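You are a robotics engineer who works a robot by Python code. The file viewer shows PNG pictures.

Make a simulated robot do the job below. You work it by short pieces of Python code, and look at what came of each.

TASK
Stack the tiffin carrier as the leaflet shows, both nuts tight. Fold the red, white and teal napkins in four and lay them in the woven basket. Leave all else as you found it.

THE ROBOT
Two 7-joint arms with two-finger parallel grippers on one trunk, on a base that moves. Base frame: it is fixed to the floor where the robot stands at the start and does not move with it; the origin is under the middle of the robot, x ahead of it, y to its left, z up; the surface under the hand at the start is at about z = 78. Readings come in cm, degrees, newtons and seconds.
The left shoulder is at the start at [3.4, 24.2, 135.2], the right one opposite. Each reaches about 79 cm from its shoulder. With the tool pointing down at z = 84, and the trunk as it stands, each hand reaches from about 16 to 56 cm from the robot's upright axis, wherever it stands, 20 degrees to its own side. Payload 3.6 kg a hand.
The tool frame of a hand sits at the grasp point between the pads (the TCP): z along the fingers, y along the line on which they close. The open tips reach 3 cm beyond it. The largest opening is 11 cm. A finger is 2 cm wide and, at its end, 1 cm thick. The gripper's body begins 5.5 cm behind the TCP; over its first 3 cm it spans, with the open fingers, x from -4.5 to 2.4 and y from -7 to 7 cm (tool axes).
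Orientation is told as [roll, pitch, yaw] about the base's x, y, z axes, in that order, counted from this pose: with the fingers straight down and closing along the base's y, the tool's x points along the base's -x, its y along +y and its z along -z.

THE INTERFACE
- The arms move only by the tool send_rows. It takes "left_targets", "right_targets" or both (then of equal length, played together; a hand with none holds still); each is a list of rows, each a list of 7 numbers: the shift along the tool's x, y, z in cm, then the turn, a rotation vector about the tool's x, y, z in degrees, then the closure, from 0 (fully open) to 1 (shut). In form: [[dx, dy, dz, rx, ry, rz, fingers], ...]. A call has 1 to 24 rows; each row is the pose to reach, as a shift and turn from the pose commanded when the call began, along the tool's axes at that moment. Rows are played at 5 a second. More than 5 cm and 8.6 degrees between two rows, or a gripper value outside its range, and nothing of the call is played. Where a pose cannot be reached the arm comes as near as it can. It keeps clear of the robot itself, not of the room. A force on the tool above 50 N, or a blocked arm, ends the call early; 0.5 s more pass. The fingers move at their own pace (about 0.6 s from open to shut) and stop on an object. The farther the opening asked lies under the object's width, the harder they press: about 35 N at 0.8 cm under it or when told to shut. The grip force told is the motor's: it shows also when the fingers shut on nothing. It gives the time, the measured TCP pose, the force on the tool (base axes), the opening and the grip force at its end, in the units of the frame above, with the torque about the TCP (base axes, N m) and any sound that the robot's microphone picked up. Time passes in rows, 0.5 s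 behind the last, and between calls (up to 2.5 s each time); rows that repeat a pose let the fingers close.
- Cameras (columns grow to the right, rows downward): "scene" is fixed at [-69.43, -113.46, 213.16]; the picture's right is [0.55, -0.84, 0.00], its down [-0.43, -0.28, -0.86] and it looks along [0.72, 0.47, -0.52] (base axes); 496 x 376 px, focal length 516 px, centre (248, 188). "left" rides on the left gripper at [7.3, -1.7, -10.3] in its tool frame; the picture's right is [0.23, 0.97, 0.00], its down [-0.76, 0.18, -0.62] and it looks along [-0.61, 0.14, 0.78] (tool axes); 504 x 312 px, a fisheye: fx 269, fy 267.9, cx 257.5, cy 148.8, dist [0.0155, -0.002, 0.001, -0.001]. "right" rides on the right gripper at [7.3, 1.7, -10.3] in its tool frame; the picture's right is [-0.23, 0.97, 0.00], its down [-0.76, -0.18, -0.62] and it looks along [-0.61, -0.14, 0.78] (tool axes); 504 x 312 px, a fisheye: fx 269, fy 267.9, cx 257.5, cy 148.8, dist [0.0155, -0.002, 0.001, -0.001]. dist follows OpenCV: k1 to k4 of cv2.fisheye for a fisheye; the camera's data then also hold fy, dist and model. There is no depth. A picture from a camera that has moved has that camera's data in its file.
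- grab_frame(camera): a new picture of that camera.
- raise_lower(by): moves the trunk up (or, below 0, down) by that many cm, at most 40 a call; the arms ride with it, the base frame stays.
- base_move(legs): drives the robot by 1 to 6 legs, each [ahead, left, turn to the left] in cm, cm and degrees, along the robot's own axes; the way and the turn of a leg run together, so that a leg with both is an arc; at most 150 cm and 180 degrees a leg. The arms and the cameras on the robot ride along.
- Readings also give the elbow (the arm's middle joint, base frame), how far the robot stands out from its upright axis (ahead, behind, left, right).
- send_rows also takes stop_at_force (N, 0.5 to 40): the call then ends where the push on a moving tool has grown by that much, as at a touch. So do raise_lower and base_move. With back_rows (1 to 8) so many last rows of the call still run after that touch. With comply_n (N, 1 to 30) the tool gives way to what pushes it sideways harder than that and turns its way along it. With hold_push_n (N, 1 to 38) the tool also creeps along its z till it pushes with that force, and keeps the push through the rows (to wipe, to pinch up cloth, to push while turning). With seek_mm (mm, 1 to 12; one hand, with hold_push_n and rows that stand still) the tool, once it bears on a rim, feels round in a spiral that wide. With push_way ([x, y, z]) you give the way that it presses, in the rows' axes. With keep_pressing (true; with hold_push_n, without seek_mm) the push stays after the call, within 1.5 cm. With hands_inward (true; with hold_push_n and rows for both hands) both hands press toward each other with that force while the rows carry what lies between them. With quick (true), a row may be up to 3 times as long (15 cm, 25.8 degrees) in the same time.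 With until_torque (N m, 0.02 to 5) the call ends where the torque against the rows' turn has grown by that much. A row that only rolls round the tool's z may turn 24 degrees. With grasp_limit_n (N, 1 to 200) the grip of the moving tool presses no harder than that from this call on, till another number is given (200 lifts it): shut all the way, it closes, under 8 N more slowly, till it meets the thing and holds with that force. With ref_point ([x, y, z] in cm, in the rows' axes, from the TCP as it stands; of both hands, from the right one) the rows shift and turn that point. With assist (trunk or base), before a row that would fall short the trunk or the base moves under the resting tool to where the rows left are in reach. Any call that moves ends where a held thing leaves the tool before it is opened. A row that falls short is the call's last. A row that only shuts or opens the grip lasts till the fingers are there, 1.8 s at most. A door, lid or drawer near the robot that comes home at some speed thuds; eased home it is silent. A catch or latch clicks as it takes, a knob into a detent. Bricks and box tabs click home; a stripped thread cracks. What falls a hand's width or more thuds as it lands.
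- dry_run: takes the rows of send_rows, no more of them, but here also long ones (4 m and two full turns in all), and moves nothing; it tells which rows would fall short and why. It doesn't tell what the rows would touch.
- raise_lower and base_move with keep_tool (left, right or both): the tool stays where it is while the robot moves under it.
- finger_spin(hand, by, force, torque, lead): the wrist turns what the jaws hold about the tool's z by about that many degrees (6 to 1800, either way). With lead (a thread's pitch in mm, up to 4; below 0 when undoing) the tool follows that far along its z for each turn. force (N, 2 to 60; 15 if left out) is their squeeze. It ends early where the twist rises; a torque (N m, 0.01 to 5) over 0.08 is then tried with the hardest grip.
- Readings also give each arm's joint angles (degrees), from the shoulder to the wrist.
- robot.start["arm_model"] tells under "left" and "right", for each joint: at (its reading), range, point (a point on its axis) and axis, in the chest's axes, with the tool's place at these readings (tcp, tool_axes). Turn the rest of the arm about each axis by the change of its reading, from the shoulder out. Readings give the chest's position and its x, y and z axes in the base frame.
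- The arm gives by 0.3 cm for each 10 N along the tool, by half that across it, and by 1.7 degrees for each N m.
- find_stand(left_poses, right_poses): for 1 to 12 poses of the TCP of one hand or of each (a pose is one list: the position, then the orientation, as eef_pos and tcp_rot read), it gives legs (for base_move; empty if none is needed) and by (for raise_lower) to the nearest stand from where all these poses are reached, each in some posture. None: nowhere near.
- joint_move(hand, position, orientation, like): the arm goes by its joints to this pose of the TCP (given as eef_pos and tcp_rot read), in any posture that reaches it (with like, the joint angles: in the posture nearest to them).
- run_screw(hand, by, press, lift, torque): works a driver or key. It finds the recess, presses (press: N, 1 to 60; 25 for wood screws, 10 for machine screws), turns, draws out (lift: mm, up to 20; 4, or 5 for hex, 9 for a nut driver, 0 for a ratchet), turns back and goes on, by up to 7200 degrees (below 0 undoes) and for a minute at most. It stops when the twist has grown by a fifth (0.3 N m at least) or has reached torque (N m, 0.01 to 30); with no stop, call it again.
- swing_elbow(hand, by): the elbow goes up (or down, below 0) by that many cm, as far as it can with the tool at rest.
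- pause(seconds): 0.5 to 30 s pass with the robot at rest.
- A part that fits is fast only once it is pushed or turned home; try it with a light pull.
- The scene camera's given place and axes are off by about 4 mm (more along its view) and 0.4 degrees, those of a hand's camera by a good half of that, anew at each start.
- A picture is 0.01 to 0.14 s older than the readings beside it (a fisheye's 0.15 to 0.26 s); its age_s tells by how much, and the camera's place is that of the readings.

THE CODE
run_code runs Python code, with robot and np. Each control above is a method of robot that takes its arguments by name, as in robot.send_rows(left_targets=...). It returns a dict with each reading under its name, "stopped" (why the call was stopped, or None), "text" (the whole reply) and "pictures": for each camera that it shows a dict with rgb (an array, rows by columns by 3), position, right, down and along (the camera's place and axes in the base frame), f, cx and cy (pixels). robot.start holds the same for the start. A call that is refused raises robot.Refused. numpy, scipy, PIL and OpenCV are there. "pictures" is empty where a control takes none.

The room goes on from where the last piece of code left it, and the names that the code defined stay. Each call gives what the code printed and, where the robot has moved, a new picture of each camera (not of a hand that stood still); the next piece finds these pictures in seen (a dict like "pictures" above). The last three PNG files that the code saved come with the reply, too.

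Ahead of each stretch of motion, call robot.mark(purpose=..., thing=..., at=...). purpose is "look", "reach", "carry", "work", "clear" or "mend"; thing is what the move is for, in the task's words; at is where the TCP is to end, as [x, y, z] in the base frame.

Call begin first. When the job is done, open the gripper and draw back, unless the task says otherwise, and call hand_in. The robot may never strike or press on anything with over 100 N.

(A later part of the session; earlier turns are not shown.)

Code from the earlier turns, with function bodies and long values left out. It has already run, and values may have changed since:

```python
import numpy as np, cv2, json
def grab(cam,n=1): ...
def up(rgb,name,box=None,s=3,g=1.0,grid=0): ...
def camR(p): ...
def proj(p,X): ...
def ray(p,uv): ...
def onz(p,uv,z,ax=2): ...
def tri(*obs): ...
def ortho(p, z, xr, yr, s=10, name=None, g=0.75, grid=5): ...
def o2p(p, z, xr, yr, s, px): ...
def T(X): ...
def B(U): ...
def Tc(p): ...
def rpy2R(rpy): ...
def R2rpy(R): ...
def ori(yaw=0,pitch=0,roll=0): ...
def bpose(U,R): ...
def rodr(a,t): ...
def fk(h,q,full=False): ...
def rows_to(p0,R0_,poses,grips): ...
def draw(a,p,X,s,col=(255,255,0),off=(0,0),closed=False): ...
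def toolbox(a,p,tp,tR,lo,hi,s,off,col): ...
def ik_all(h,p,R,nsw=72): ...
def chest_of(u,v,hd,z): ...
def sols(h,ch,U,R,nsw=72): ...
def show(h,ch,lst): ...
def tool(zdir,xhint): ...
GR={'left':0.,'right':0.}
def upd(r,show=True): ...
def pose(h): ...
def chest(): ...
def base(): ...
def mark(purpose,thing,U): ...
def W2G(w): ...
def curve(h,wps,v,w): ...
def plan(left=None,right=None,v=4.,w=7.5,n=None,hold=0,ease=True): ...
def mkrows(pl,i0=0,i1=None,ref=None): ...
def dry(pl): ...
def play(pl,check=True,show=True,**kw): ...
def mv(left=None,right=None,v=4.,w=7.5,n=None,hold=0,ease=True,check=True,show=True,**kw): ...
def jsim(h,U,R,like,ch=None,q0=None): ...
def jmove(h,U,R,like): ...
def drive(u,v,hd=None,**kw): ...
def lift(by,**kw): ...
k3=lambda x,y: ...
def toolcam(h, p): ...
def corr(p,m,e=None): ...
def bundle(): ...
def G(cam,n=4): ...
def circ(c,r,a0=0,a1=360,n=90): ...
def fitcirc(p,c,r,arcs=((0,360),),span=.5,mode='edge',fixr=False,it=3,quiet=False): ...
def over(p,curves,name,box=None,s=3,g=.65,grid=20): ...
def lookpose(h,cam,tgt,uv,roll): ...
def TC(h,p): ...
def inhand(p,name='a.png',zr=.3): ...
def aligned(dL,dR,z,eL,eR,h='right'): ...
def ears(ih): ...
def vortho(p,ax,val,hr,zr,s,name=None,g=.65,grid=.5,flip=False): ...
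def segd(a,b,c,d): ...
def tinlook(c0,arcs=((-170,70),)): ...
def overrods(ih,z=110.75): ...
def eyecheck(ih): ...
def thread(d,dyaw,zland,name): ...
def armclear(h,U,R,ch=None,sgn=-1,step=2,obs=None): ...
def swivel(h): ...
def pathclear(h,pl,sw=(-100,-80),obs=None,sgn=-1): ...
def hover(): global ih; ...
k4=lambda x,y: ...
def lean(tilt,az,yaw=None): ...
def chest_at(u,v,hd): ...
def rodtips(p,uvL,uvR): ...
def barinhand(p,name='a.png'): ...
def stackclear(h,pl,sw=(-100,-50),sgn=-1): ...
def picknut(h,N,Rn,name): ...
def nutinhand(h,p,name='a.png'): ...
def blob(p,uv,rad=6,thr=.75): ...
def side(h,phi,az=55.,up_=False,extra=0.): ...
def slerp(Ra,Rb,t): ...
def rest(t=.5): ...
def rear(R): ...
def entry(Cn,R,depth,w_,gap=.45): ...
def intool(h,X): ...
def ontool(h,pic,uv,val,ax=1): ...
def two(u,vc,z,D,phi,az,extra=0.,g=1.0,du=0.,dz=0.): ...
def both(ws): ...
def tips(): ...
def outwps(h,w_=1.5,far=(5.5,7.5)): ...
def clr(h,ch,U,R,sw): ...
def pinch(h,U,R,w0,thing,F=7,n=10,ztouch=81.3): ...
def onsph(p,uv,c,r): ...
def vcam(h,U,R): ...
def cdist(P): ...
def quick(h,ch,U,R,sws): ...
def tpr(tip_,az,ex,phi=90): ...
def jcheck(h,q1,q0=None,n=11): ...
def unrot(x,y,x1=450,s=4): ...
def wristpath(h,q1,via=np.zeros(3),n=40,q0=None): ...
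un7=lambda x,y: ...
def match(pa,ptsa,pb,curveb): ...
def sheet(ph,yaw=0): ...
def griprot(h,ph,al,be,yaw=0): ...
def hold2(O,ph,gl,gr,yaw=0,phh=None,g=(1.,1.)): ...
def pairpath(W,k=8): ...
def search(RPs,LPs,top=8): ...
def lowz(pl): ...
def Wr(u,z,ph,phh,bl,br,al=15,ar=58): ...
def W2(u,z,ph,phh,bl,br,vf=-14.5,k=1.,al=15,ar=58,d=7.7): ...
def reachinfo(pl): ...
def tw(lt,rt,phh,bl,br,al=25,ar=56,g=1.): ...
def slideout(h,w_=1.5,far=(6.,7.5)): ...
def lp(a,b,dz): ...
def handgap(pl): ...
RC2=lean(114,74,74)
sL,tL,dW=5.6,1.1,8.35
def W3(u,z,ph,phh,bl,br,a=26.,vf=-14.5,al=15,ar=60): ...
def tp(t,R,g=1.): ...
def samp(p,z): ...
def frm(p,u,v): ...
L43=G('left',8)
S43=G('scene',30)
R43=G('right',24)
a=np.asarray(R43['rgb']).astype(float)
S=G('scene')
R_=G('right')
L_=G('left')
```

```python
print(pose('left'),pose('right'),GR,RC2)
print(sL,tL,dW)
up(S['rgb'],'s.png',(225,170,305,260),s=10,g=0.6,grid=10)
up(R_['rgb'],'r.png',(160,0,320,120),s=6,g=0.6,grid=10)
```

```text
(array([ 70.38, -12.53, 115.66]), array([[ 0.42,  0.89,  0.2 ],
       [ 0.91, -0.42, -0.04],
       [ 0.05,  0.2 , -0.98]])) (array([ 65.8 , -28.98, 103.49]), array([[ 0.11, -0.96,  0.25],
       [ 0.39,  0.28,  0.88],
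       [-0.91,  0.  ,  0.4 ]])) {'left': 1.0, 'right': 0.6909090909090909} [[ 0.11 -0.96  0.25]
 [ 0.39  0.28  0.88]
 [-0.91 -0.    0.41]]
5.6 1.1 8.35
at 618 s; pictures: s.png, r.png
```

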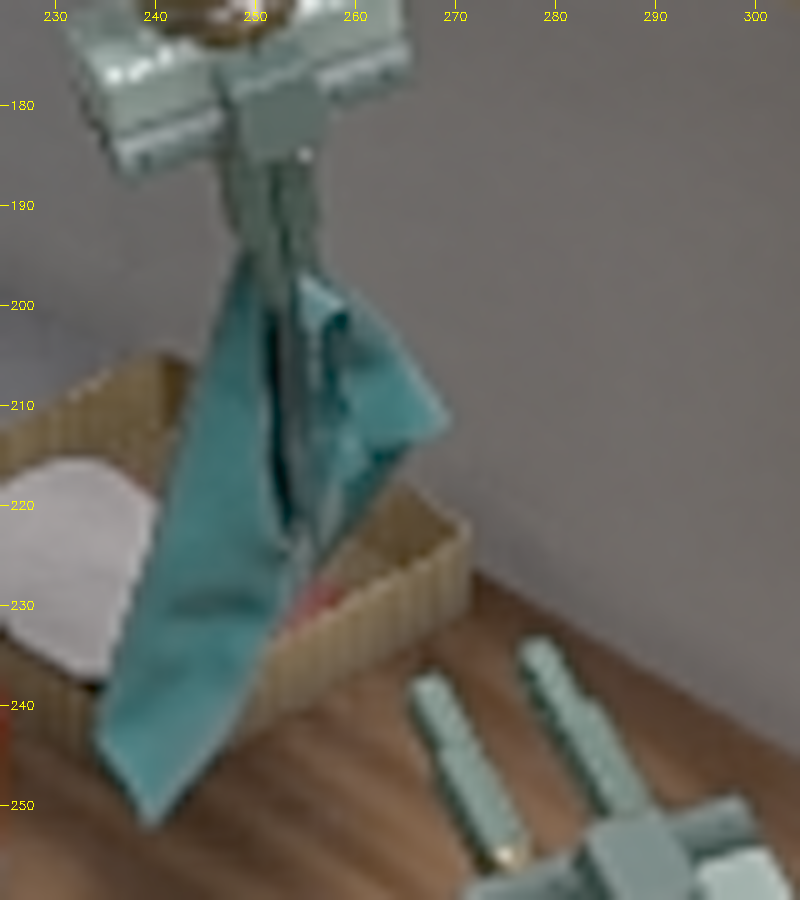

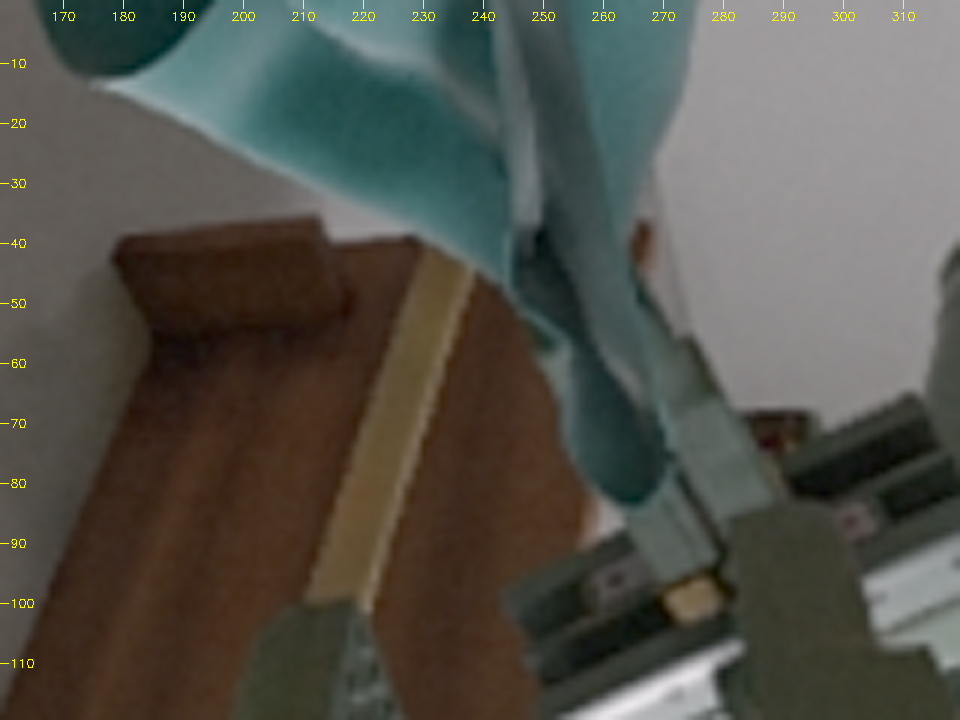

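```python
print('far hem'); match(R_,[(258,80),(254,62),(248,53),(244,47),(243,25),(242,0)],S,[(255,197),(259,200),(258,206),(258.5,212),(257,218),(255,224)])
print('near hem'); match(R_,[(266,82),(270,72),(263,42),(259,20),(254,0)],S,[(255,197),(254,200),(254,208),(254,216),(253.5,223)])
f=RC2[:,2]; tipE=np.array([69.3,-14.8,109.9])
pl=plan(right=[tp(tipE-5*f,RC2,W2G(3.3))],v=2.5); print(len(pl['right']),dry(pl)); 
print(tipE-5*f)
over(R_,[[tipE+[0,0,0],tipE+[0,0,-5.1]],[tipE-5*f,tipE]],'r.png',(160,0,320,120),s=6,grid=10)
over(S,[[tipE+[0,0,0],tipE+[0,0,-5.1]],[tipE-5*f,tipE]],'s.png',(225,170,305,260),s=10,grid=10)
```

```text
far hem
[258  80] [ 69.85 -16.55 113.63] 3.0 [259. 200.]
[254  62] [ 70.63 -14.7  112.91] 0.0 [257. 199.]
[248  53] [ 71.32 -13.85 112.32] 0.0 [257. 199.]
[244  47] [ 71.8  -13.28 111.91] 0.0 [257. 198.]
[243  25] [ 70.12 -15.62 107.07] 0.0 [258. 214.]
[242   0] [ 69.61 -15.32 104.55] 0.1 [256. 220.]
near hem
[266  82] [ 69.15 -15.58 114.87] 7.2 [255. 197.]
[270  72] [ 69.06 -14.96 114.28] 0.0 [255. 197.]
[263  42] [ 69.11 -14.49 110.25] 0.0 [254. 206.]
[259  20] [ 68.82 -14.81 107.23] 0.0 [254. 214.]
[254   0] [ 68.79 -14.74 105.03] 0.0 [254. 219.]
5 every row is in reach
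[ 68.04 -19.19 107.87]
at 618 s; pictures: scene, r.png, s.png
```

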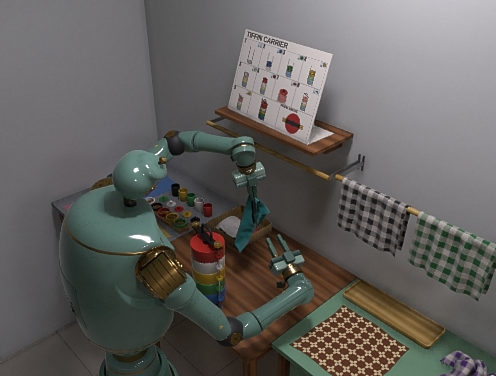

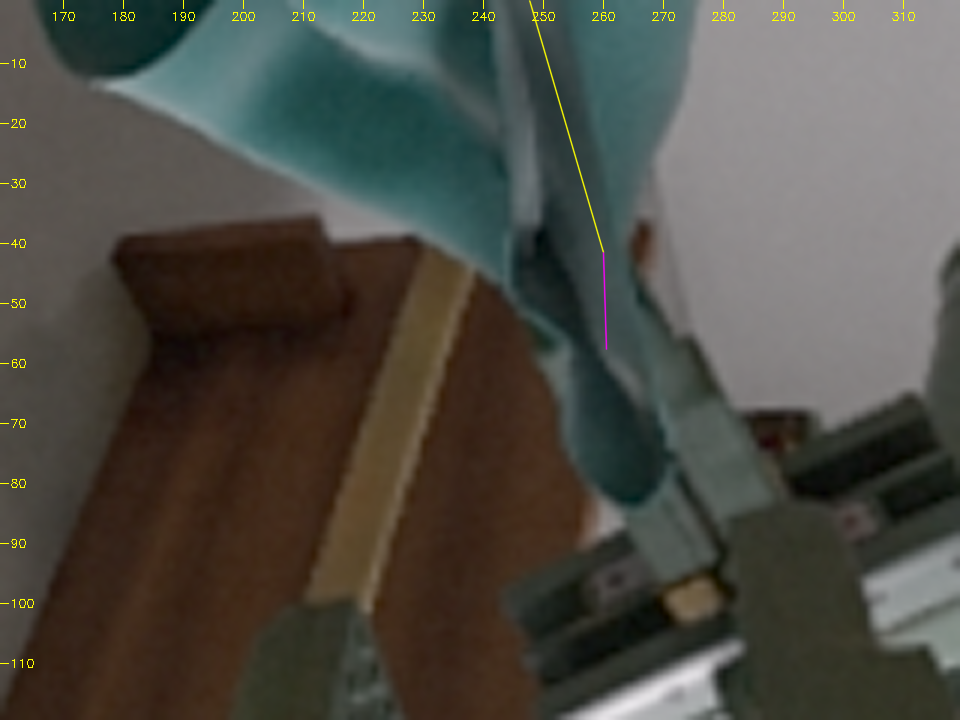

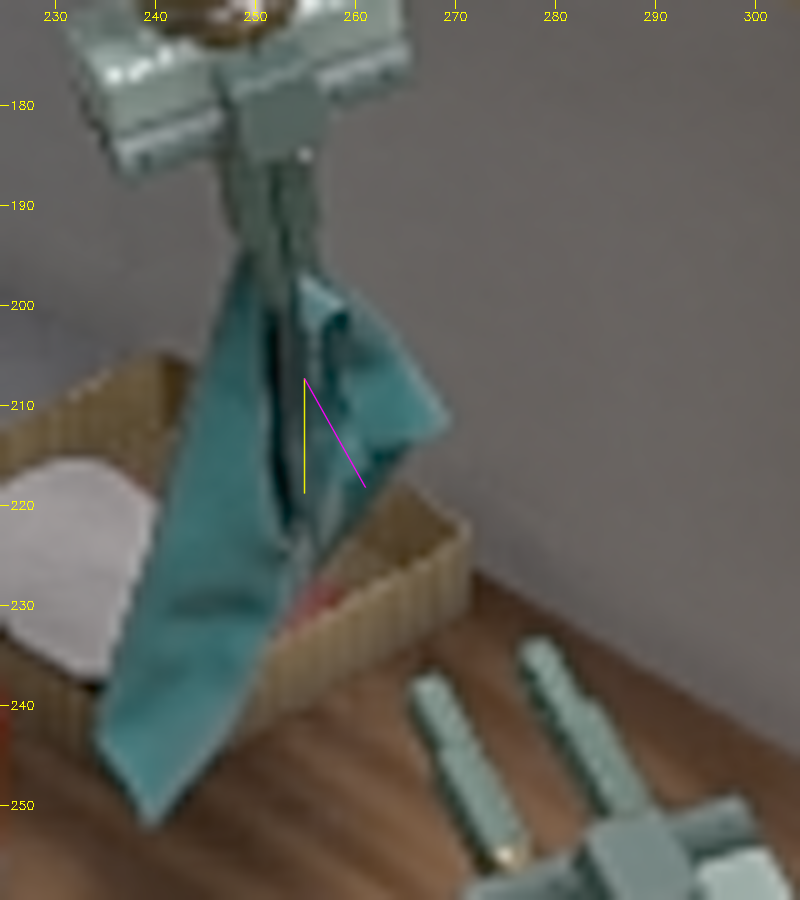

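```python
R44,S44=R_,S
mark('reach','teal napkin',tipE-3*f)
print(GR)
r=play(pl)
rest(1.0)
R45=G('right');S45=G('scene');L45=G('left')
up(R45['rgb'],'r.png',(130,0,350,160),s=5,g=0.6,grid=10)
up(S45['rgb'],'s.png',(225,170,305,260),s=10,g=0.6,grid=10)
print(tips())
```

```text
{'left': 1.0, 'right': 0.6909090909090909}
t=619.5 stopped=None
 l p[ 70.38 -12.54 115.66] rpy[  11.5    3.1 -114.8] F[ 0.5 -0.5 -0.5] M[ 0.06  0.08 -0.02] w0.19 g35 q[ 117   19  -91   83 -121  113  104] e[ 57  15 130]
 r p[ 67.31 -21.81 106.7 ] rpy[-179.6  -65.8 -106.4] F[ 0.4  0.3 -0.3] M[ 0.1  -0.07  0.09] w3.32 g0 q[ 36   2 -11  78 142 -84 -57] e[ 34 -37  94]
 {"right joints allow a turn about the tool's z of": [240.0, -130.0]}
{'left': array([ 71.  , -12.62, 112.72]), 'right': array([ 68.05, -19.2 , 107.91])}
at 621 s; pictures: scene, right, r.png, s.png
```

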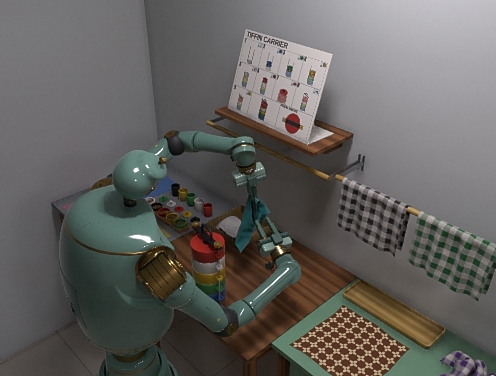

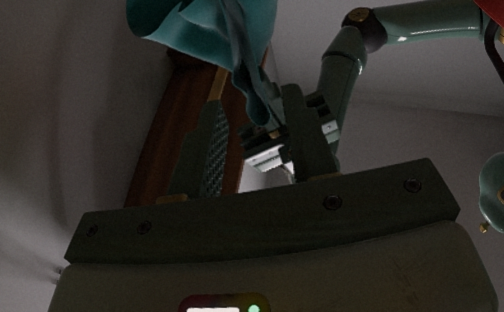

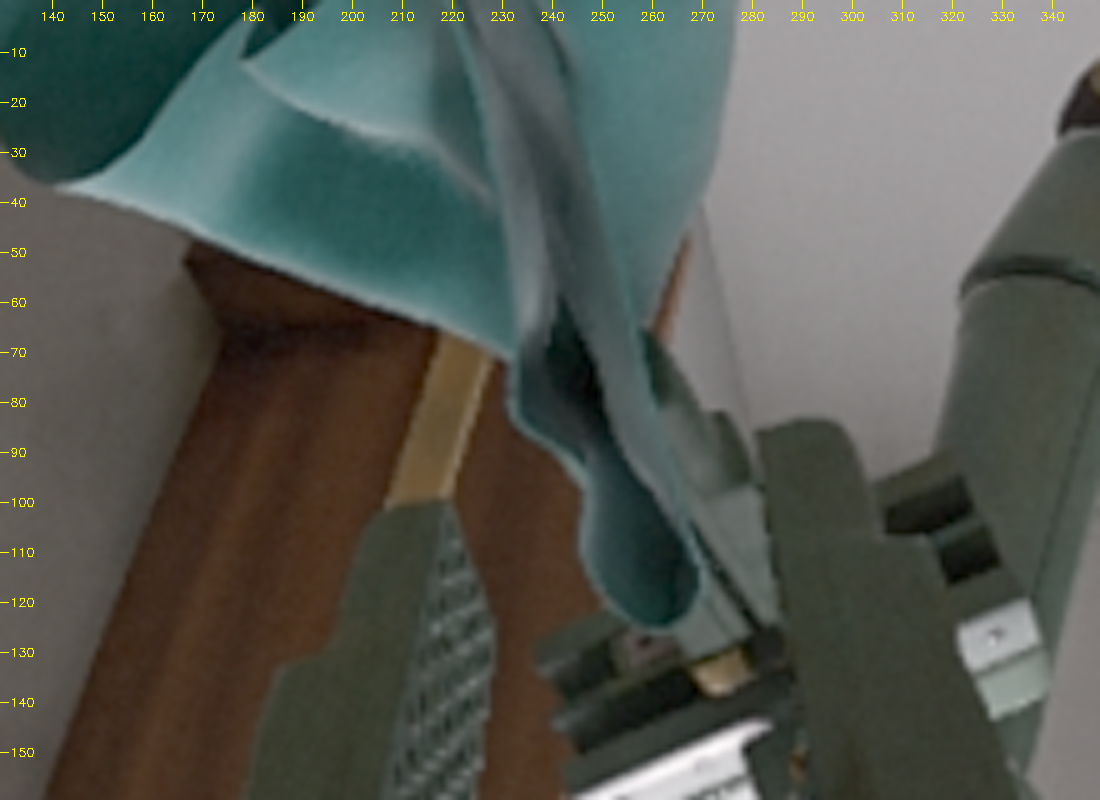

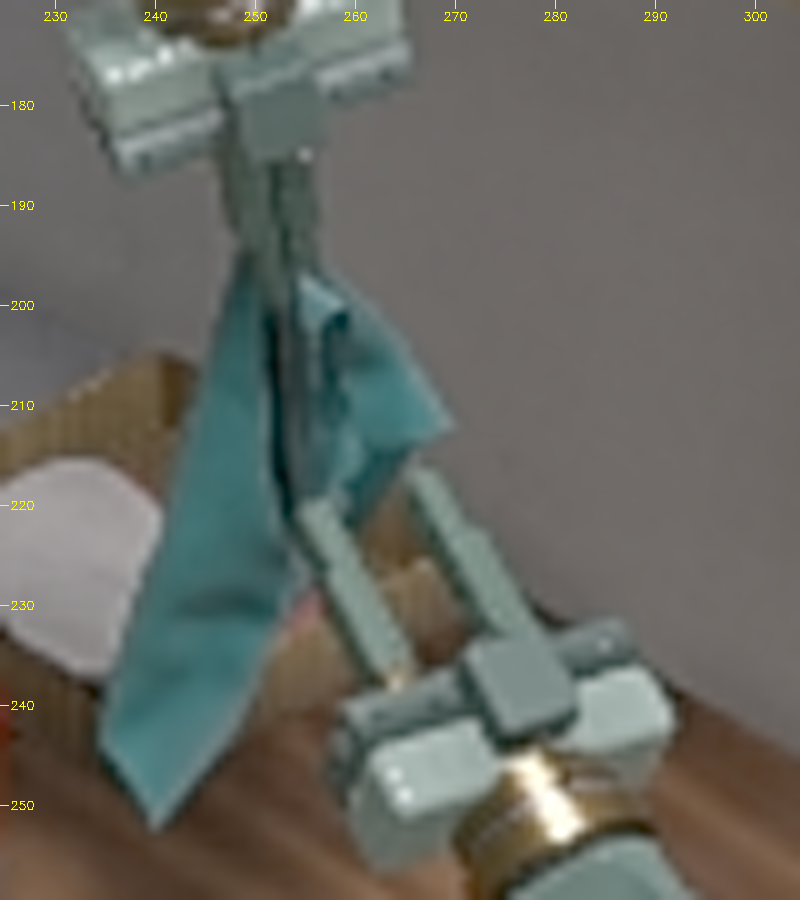

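```python
farR=[(264,83.5),(258,81),(254,74),(253,66),(252,58),(247,52),(244.5,47),(244,37),(243,25),(242,10),(241.5,0)]
nearR=[(264,83.5),(269,79),(270,72),(268,63),(265,50),(262,35),(259,20),(256,8),(254,0)]
print('far');match(R45,[(260,125),(250,120),(246,107),(246,96),(238,88),(232,81),(232,68),(230,45),(227,30),(223,10)],R44,farR)
print('near');match(R45,[(269,115),(267,103),(262,88),(257,70),(253,50),(248,30),(243,15)],R44,nearR)
print('with scene far');match(R45,[(260,125),(246,107),(246,96),(232,81),(232,68),(230,45),(227,30),(223,10)],S44,[(255,197),(259,200),(258,206),(258.5,212),(257,218),(255,224)])
print('with scene near');match(R45,[(269,115),(267,103),(262,88),(257,70),(253,50),(248,30),(243,15)],S44,[(255,197),(254.5,200),(254.5,208),(254.5,216),(254,223)])
```

```text
far
[260 125] [ 69.38 -16.77 114.11] 0.5 [264.  84.]
[250 120] [ 70.03 -16.76 113.42] 0.2 [257.  79.]
[246 107] [ 70.66 -15.47 113.49] 0.0 [254.  71.]
[246  96] [ 71.66 -12.93 115.37] 0.0 [253.  66.]
[238  88] [ 70.53 -15.65 110.72] 0.2 [248.  54.]
[232  81] [ 70.34 -16.35 109.05] 0.0 [244.  46.]
[232  68] [ 70.8  -14.84 109.38] 0.0 [244.  39.]
[230  45] [ 70.87 -13.67 108.17] 0.2 [243.  22.]
[227  30] [ 70.02 -14.95 105.74] 0.0 [242.   9.]
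[223  10] [ 70.49 -13.37 105.5 ] 8.4 [242.   0.]
near
[269 115] [ 68.28 -17.08 112.07] 1.7 [270.  73.]
[267 103] [ 71.5   -8.99 122.05] 0.0 [269.  78.]
[262  88] [ 68.98 -14.98 111.56] 0.0 [266.  54.]
[257  70] [ 68.66 -15.62 108.8 ] 0.0 [263.  38.]
[253  50] [ 68.78 -14.96 107.56] 0.1 [260.  24.]
[248  30] [ 68.92 -14.43 106.28] 0.0 [256.  10.]
[243  15] [ 69.2  -13.65 105.66] 2.1 [254.   0.]
with scene far
[260 125] [ 69.3  -16.86 113.96] 0.2 [259. 200.]
[246 107] [ 70.43 -15.78 112.98] 0.8 [259. 200.]
[246  96] [ 70.1  -15.76 111.55] 0.0 [258. 204.]
[232  81] [ 71.74 -14.01 111.84] 0.0 [258. 199.]
[232  68] [ 70.65 -15.11 109.09] 0.0 [258. 208.]
[230  45] [ 69.85 -15.65 106.4 ] 0.2 [258. 216.]
[227  30] [ 69.77 -15.45 105.34] 0.0 [257. 218.]
[223  10] [ 69.72 -15.09 104.11] 0.0 [256. 220.]
with scene near
[269 115] [ 68.89 -15.32 114.74] 1.4 [255. 197.]
[267 103] [ 68.98 -14.94 113.59] 0.0 [255. 199.]
[262  88] [ 69.05 -14.82 111.75] 0.0 [254. 203.]
[257  70] [ 68.95 -14.93 109.55] 0.0 [254. 209.]
[253  50] [ 68.66 -15.23 107.3 ] 0.0 [254. 214.]
[248  30] [ 68.59 -15.24 105.63] 0.0 [254. 218.]
[243  15] [ 68.68 -15.07 104.62] 0.1 [254. 220.]
at 621 s; pictures: none, as the robot has not moved
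```

```python
for X in [(70.34,-16.2,109.05),(70.7,-15.0,109.2),(70.1,-15.76,111.5),(68.9,-15.1,109.5),(69.0,-14.9,111.6),(69.8,-15.5,105.3),(68.65,-15.2,105.6)]: print(X,intool('right',X))
tE=np.array([70.05,-14.1,109.9]); tG=np.array([69.55,-13.9,104.9])
wps=[tp(tE-2.2*f,RC2,W2G(3.2)),tp(tE,RC2,W2G(2.8)),tp(tE+[-.05,0,-.7],RC2,W2G(1.4)),tp(tG,RC2,W2G(1.3))]
pl=plan(right=wps,v=1.2); print(len(pl['right']),dry(pl))
handgap(dict(left=[(*pose('left'),1.0)]*len(pl['right']),right=pl['right']))
stackclear('right',pl,(-30,5),0)
y=RC2[:,1]; x=RC2[:,0]
def pad(t,w,s): return [t+s*y*w/2+x-3*f,t+s*y*w/2+x,t+s*y*w/2-x,t+s*y*w/2-x-3*f]
over(R45,[pad(tE,2.8,1),pad(tE,2.8,-1),pad(tG,1.3,1),pad(tG,1.3,-1)],'r.png',(130,0,350,160),s=5,grid=10)
over(S44,[pad(tE,2.8,1),pad(tE,2.8,-1),pad(tG,1.3,1),pad(tG,1.3,-1)],'s.png',(225,170,305,260),s=10,grid=10)
print('small lobe'); match(R45,[(178,12),(200,24),(215,28),(228,40)],R44,[(205,-2),(213,4),(222,9),(232,12),(238,19),(243,24)])
```

```text
(70.34, -16.2, 109.05) [ 0.4  -1.37  6.67]
(70.7, -15.0, 109.2) [ 0.78 -1.39  7.87]
(70.1, -15.76, 111.5) [-1.69 -1.03  8.  ]
(68.9, -15.1, 109.5) [0.26 0.31 7.46]
(69.0, -14.9, 111.6) [-1.57  0.27  8.52]
(69.8, -15.5, 105.3) [ 4.04 -0.65  5.61]
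(68.65, -15.2, 105.6) [3.75 0.54 5.71]
11 every row is in reach
 hand gap [6.9, 5.9, 4.8, 3.7, 2.5, 2.3, 3.0, 3.9, 4.9, 6.2, 6.8]
  arm/wrist/body: 11.6/16.9/10.3 10.9/16.4/9.9 10.2/15.9/9.6 9.4/15.3/9.2 8.6/14.7/8.9 8.4/14.5/8.8 8.4/14.5/8.7 8.4/14.4/8.6 8.4/14.3/8.5 8.4/14.1/8.3 8.4/14.0/8.2
small lobe
[178  12] [ 74.18 -12.83 105.25] 0.5 [205.  -2.]
[200  24] [ 73.52 -11.92 107.26] 0.0 [220.   8.]
[215  28] [ 72.9  -11.13 108.43] 0.0 [230.  12.]
[228  40] [ 72.18 -11.17 109.82] 0.0 [240.  21.]
at 621 s; pictures: scene, r.png, s.png
```

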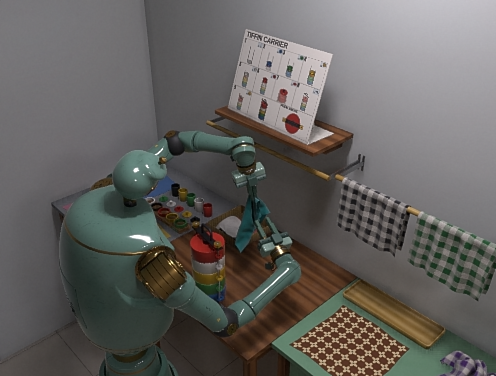

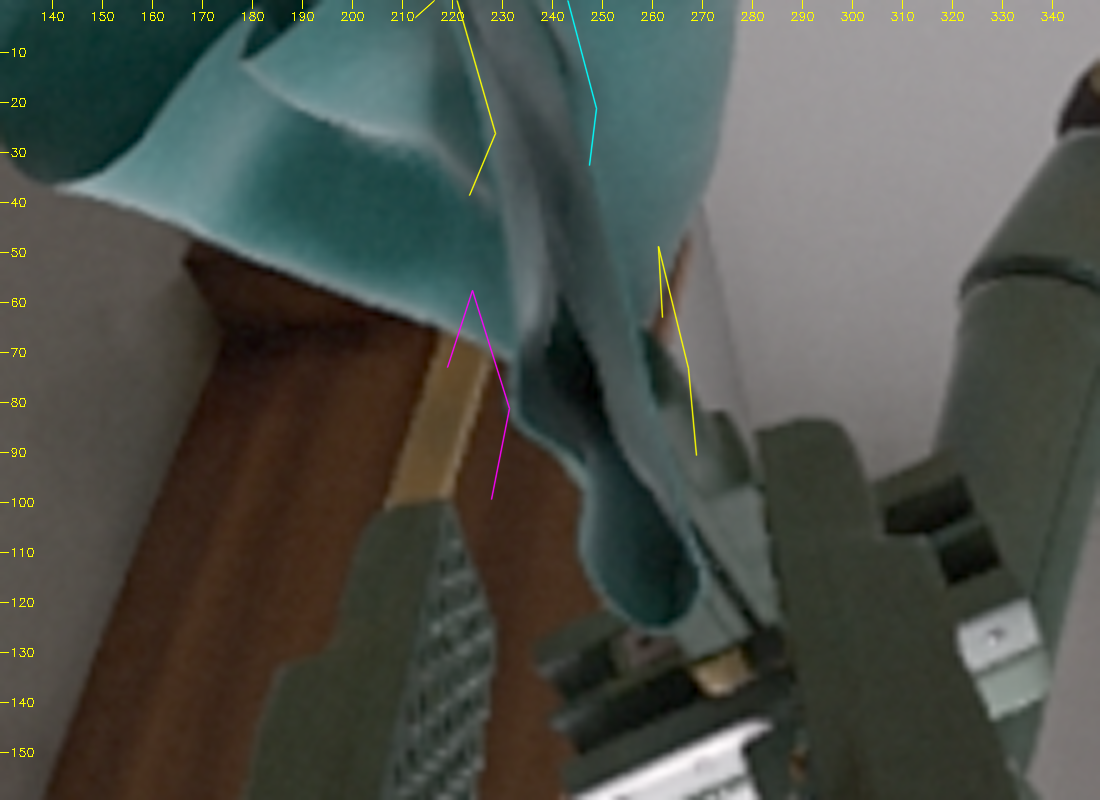

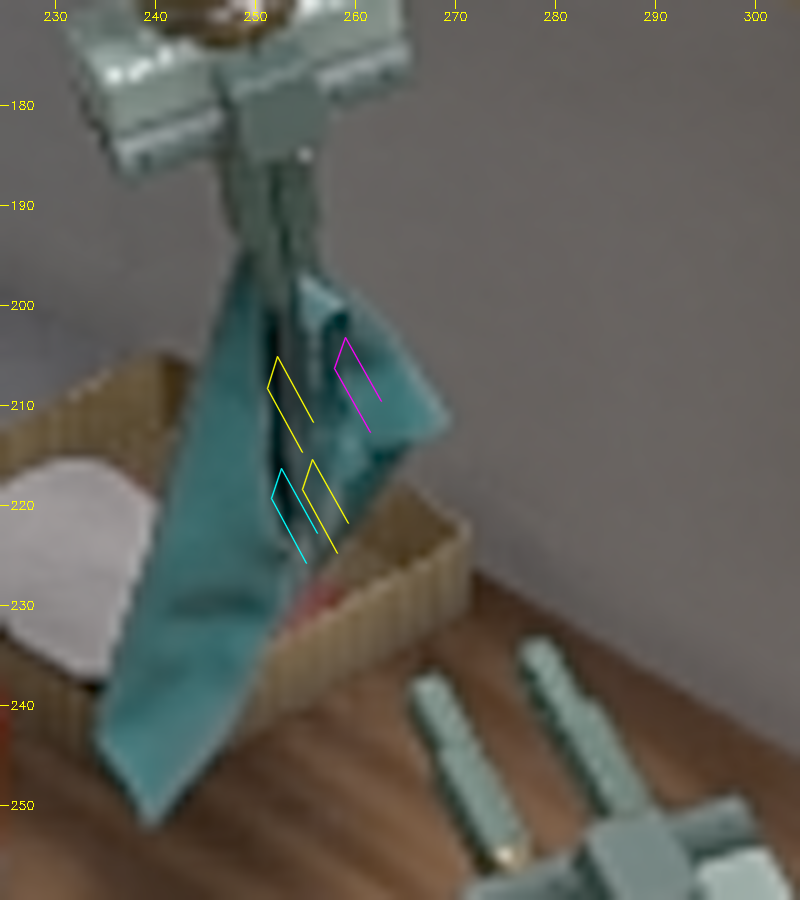

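```python
wps=[tp(tE-2.4*f,RC2,W2G(3.3)),tp(tE,RC2,W2G(3.0)),tp(tE+[-.05,0,-.6],RC2,W2G(1.4)),tp(tG,RC2,W2G(1.3))]
mark('reach','teal napkin',tG-3*f)
r=mv(right=wps,v=1.1)
rest(.8)
R46=G('right');S46=G('scene');L46=G('left')
up(R46['rgb'],'r.png',(100,0,380,200),s=4,g=0.55,grid=10)
up(S46['rgb'],'s.png',(225,170,305,260),s=10,g=0.6,grid=10)
up(L46['rgb'],'l.png',(130,0,380,180),s=4,g=0.6,grid=10)
print(tips())
```

```text
t=623.2 stopped=None
 l p[ 70.39 -12.52 115.66] rpy[  11.5    3.1 -114.7] F[ 0.5 -0.5 -0.6] M[ 0.07  0.07 -0.02] w0.19 g35 q[ 117   19  -91   83 -121  113  104] e[ 57  15 130]
 r p[ 68.76 -16.48 103.65] rpy[ 179.8  -66.1 -105.8] F[ 0.3  0.6 -0.1] M[ 0.09 -0.05  0.07] w1.32 g0 q[ 37  -5 -13  69 139 -84 -64] e[ 35 -34  94]
 {"right joints allow a turn about the tool's z of": [250.0, -100.0]}
{'left': array([ 70.99, -12.63, 112.72]), 'right': array([ 69.53, -13.89, 104.92])}
at 624 s; pictures: scene, right, r.png, s.png, l.png
```

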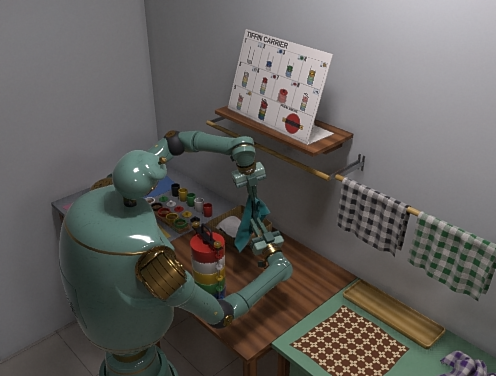

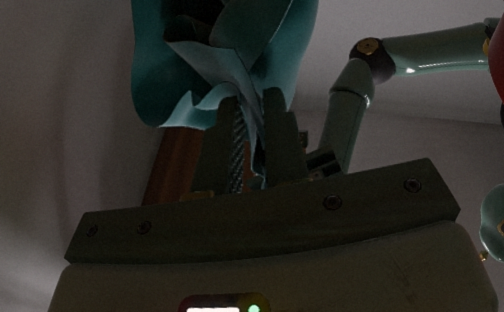

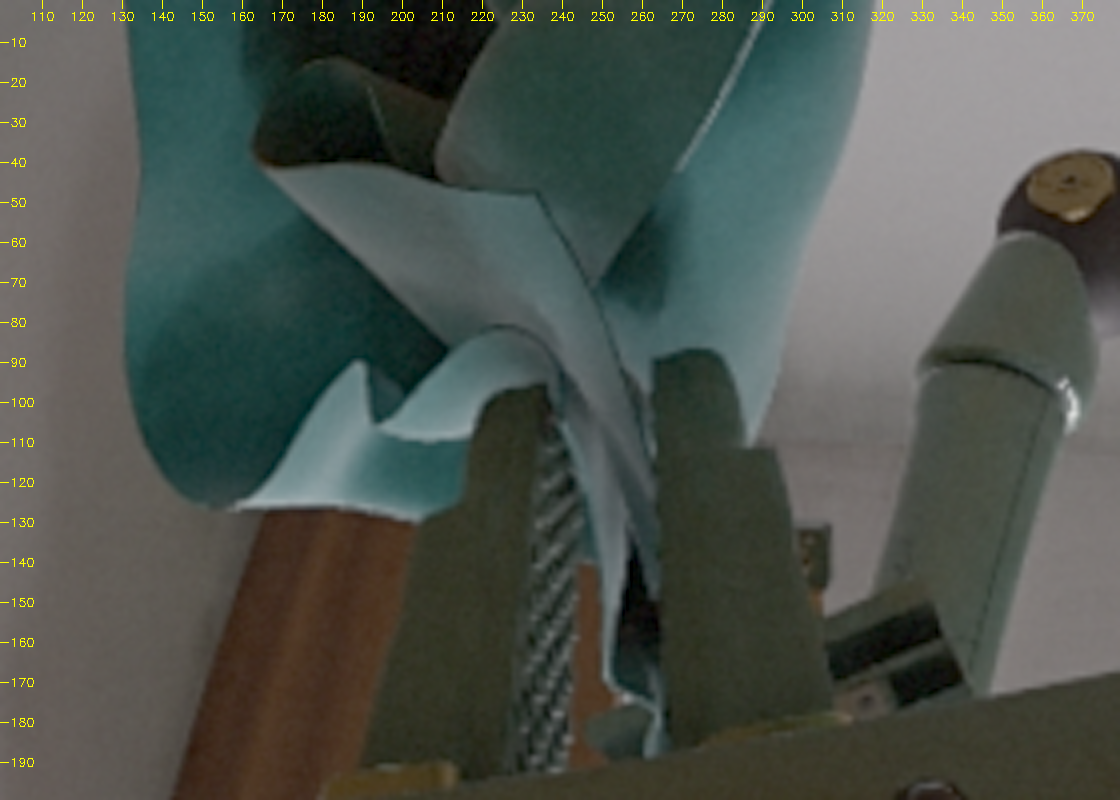

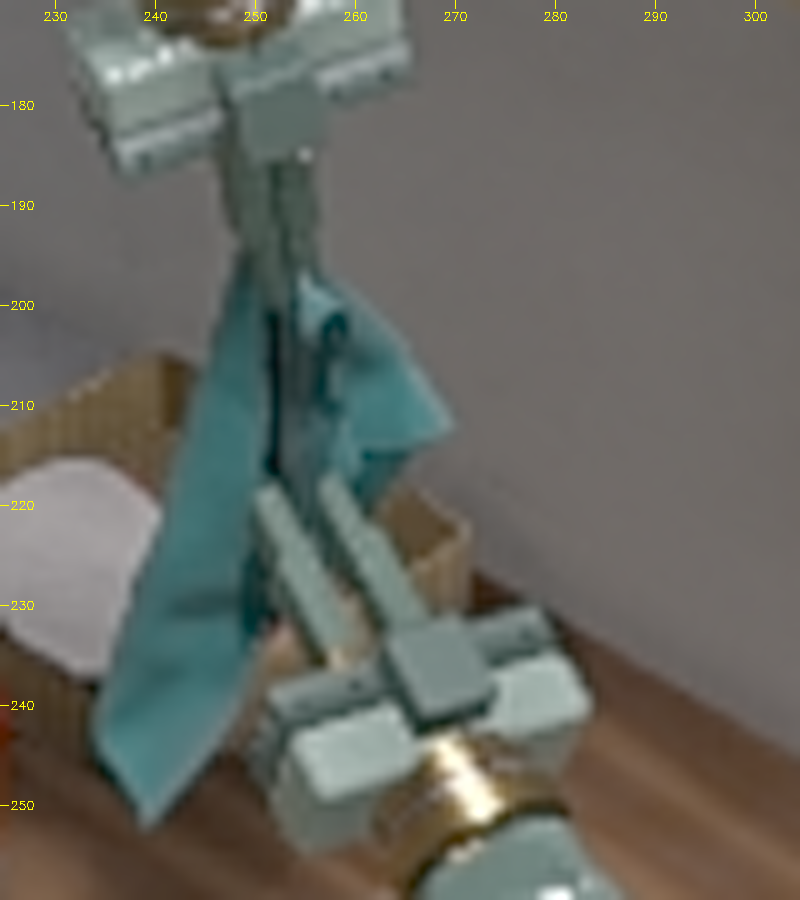

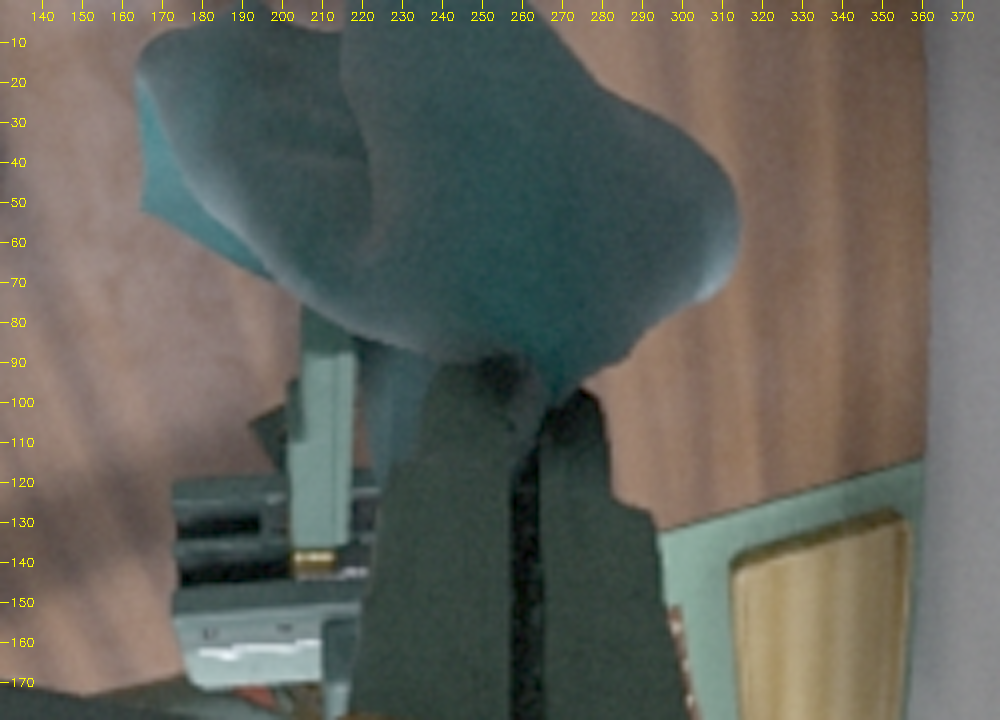

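```python
up(R46['rgb'],'r.png',(170,30,300,190),s=8,g=0.5,grid=10)
for uv,ys in [((234,48),(-.3,0,.3,.6)),((250,80),(0,.4)),((257,100),(.2,.5)),((236,86),(-.6,-.3,0)),((225,81),(-1,-.6)),((243,115),(-.6,-.3)),((251,150),(-.5,-.2)),((252,170),(-.5,-.2))]:
    print(uv,[ontool('right',R46,uv,y_).tolist() for y_ in ys])
print('apex',intool('right',(69.35,-16.8,114)),'left tips',intool('right',tips()['left']))
print(tri((R46,(190,90)),(R45,(178,-5))),tri((R46,(195,105)),(R45,(178,12))),tri((R46,(158,126)),(R45,(141,37))),tri((R46,(158,126)),(R44,(175,13))))
```

```text
(234, 48) [[3.19, -0.3, 4.35], [3.74, 0.0, 2.4], [4.28, 0.3, 0.45], [4.82, 0.6, -1.5]]
(250, 80) [[0.82, -0.0, 4.93], [2.14, 0.4, 1.81]]
(257, 100) [[-0.16, 0.2, 4.02], [1.11, 0.5, 1.56]]
(236, 86) [[1.4, -0.6, 3.16], [2.09, -0.3, 1.58], [2.78, -0.0, 0.0]]
(225, 81) [[2.01, -1.0, 2.74], [2.72, -0.6, 0.98]]
(243, 115) [[-0.16, -0.6, 2.59], [0.72, -0.3, 1.08]]
(251, 150) [[-1.65, -0.5, 1.26], [-0.56, -0.2, -0.15]]
(252, 170) [[-1.94, -0.5, -0.05], [-0.81, -0.2, -1.3]]
apex [-9.46 -0.62  4.08] left tips [-6.48 -1.06  7.64]
(array([ 72.75, -13.98, 103.21]), [[-0.2, 0.0], [0.2, -0.0]]) (array([ 72.98, -14.26, 104.31]), [[-2.4, 0.5], [2.2, -0.4]]) (array([ 75.76, -15.38, 105.02]), [[-3.5, 0.9], [3.3, -0.7]]) (array([ 76.05, -15.25, 105.09]), [[-5.9, -0.5], [4.0, 0.6]])
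at 624 s; pictures: r.png
```

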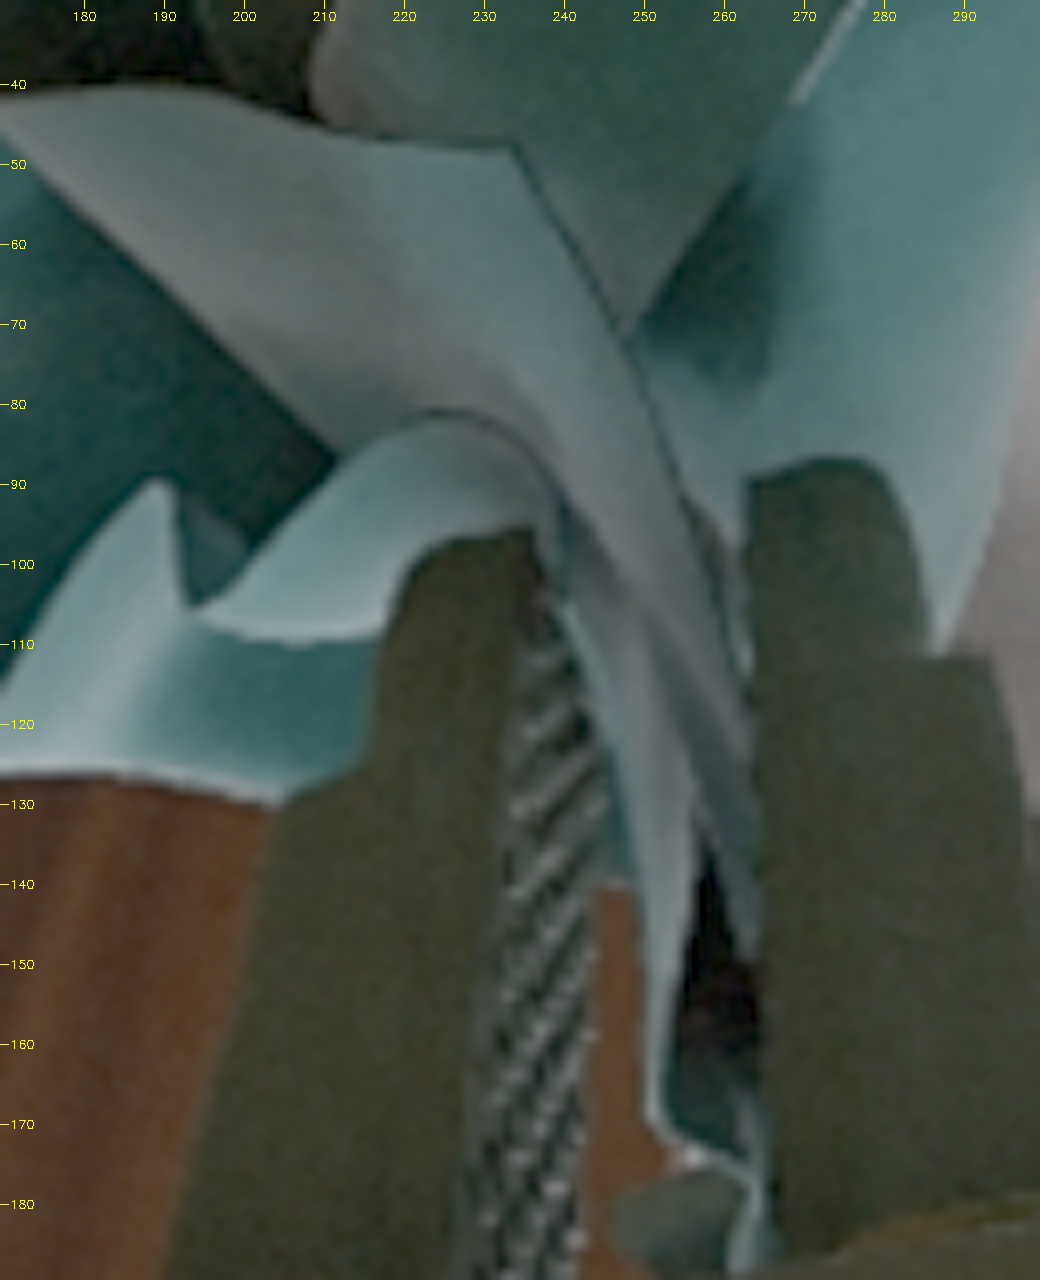

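```python
def rayseg(p,uv,ts): return [np.asarray(p['position'])+t*ray(p,uv) for t in ts]
c1=rayseg(R46,(234,48),[11,13,15,17,19]); c2=rayseg(R46,(165,40),[13,15,17,19,21]); c3=rayseg(R46,(190,90),[13,15,17,19])
print(np.round(c1,1)); print(np.round([proj(S44,c) for c in c1],1))
print(np.round(c2,1)); print(np.round([proj(S44,c) for c in c2],1))
Sm=np.mean([np.asarray(p['rgb'],float) for p in (S44,)],0)
a=up(Sm,'s.png',(238,192,275,240),s=24,g=.55,grid=5)
a=up(S46['rgb'],'s2.png',(238,192,275,240),s=24,g=.55,grid=5)
up(R46['rgb'],'r.png',(100,0,340,140),s=5,g=0.42,grid=10)
```

```text
[[ 69.  -14.5  99.9]
 [ 69.7 -13.1 101.1]
 [ 70.4 -11.7 102.4]
 [ 71.1 -10.3 103.6]
 [ 71.8  -8.9 104.9]]
[[253.7 229.6]
 [252.5 224.6]
 [251.2 219.6]
 [250.  214.6]
 [248.8 209.6]]
[[ 72.5 -13.8  99.6]
 [ 73.7 -12.5 100.7]
 [ 74.8 -11.2 101.7]
 [ 75.9  -9.9 102.7]
 [ 77.1  -8.6 103.7]]
[[259.  225.6]
 [258.8 220.8]
 [258.5 216. ]
 [258.3 211.3]
 [258.  206.6]]
at 624 s; pictures: s.png, s2.png, r.png
```

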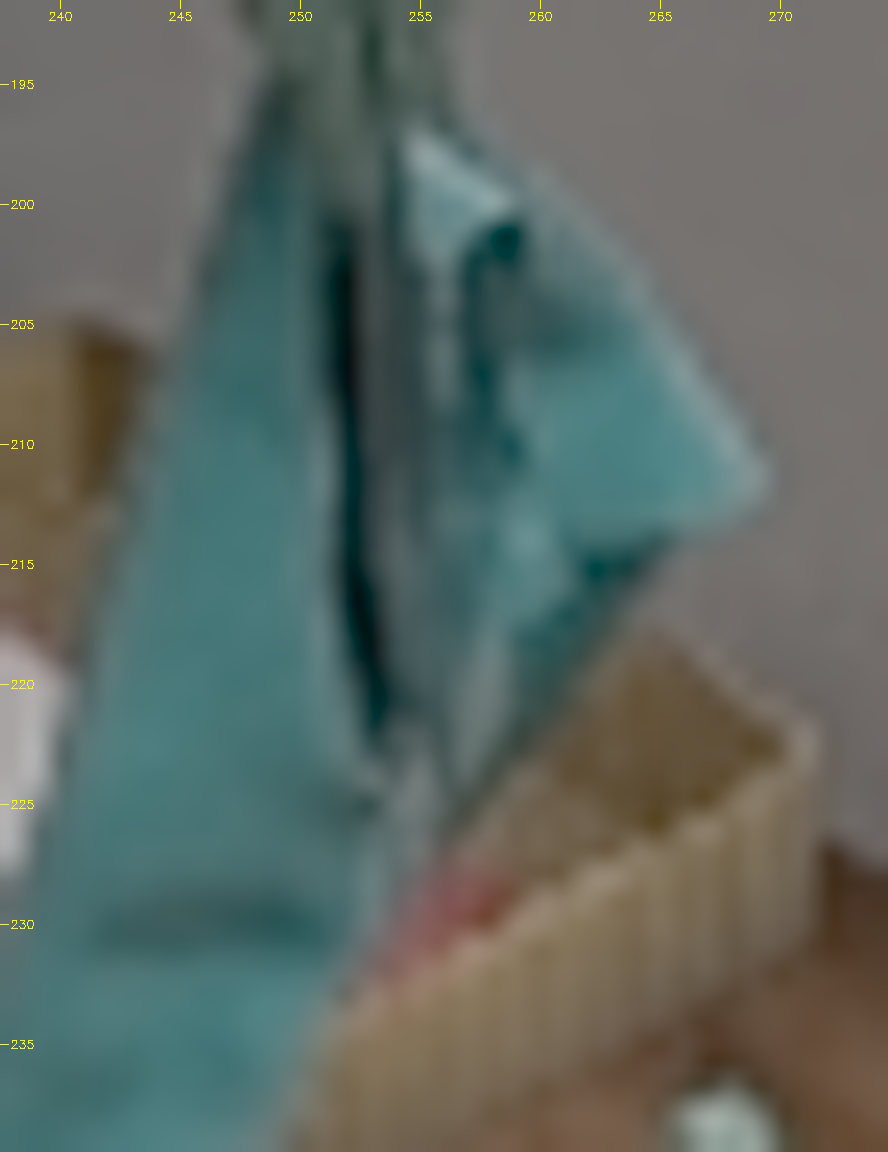

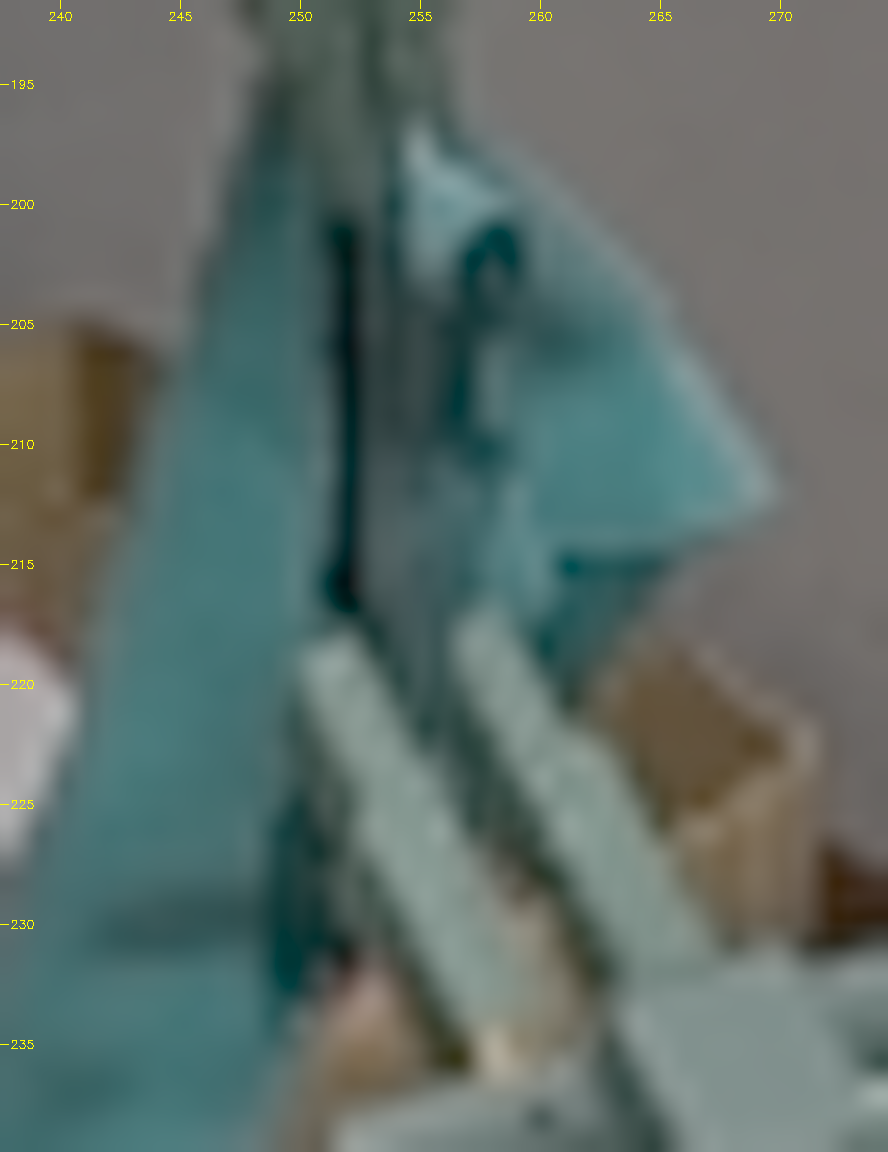

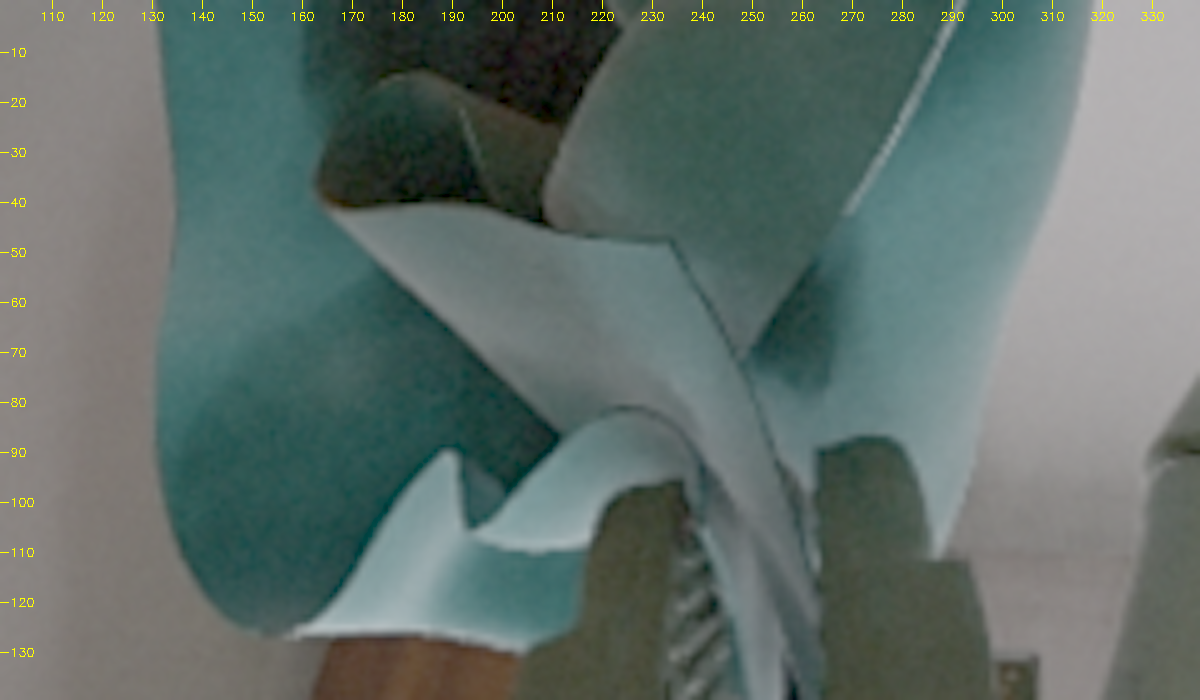

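```python
import re
names=[k for k,v in globals().items() if isinstance(v,dict) and 'rgb' in v]
print([(k,np.round(globals()[k]['position'],0).tolist()) for k in names[-24:]])
ch=chest(); print(ch[0],[ (ch[0]+ch[1]@[1.96,24.18*s,0]).round(1) for s in(1,-1)])
```

```text
[('S26', [-41.0, -127.0, 213.0]), ('S27', [-41.0, -127.0, 213.0]), ('L28', [85.0, 19.0, 102.0]), ('S28', [-41.0, -127.0, 213.0]), ('L29', [84.0, 27.0, 94.0]), ('S29', [-41.0, -127.0, 213.0]), ('S30', [-41.0, -127.0, 213.0]), ('L33', [85.0, 12.0, 93.0]), ('S33', [-41.0, -127.0, 213.0]), ('L34', [85.0, 13.0, 93.0]), ('L35', [86.0, 12.0, 95.0]), ('S35', [-41.0, -127.0, 213.0]), ('L36', [87.0, 10.0, 95.0]), ('S36', [-41.0, -127.0, 213.0]), ('R43', [62.0, -35.0, 93.0]), ('S43', [-41.0, -127.0, 213.0]), ('S', [-41.0, -127.0, 213.0]), ('L_', [70.0, -5.0, 126.0]), ('R44', [62.0, -35.0, 93.0]), ('S44', [-41.0, -127.0, 213.0]), ('R45', [64.0, -27.0, 96.0]), ('S45', [-41.0, -127.0, 213.0]), ('R46', [65.0, -22.0, 93.0]), ('S46', [-41.0, -127.0, 213.0])]
[ 20.56  -8.7  120.27] [array([ 27.8,  14.4, 120. ]), array([ 17.1, -32.7, 120. ])]
at 624 s; pictures: none, as the robot has not moved
```

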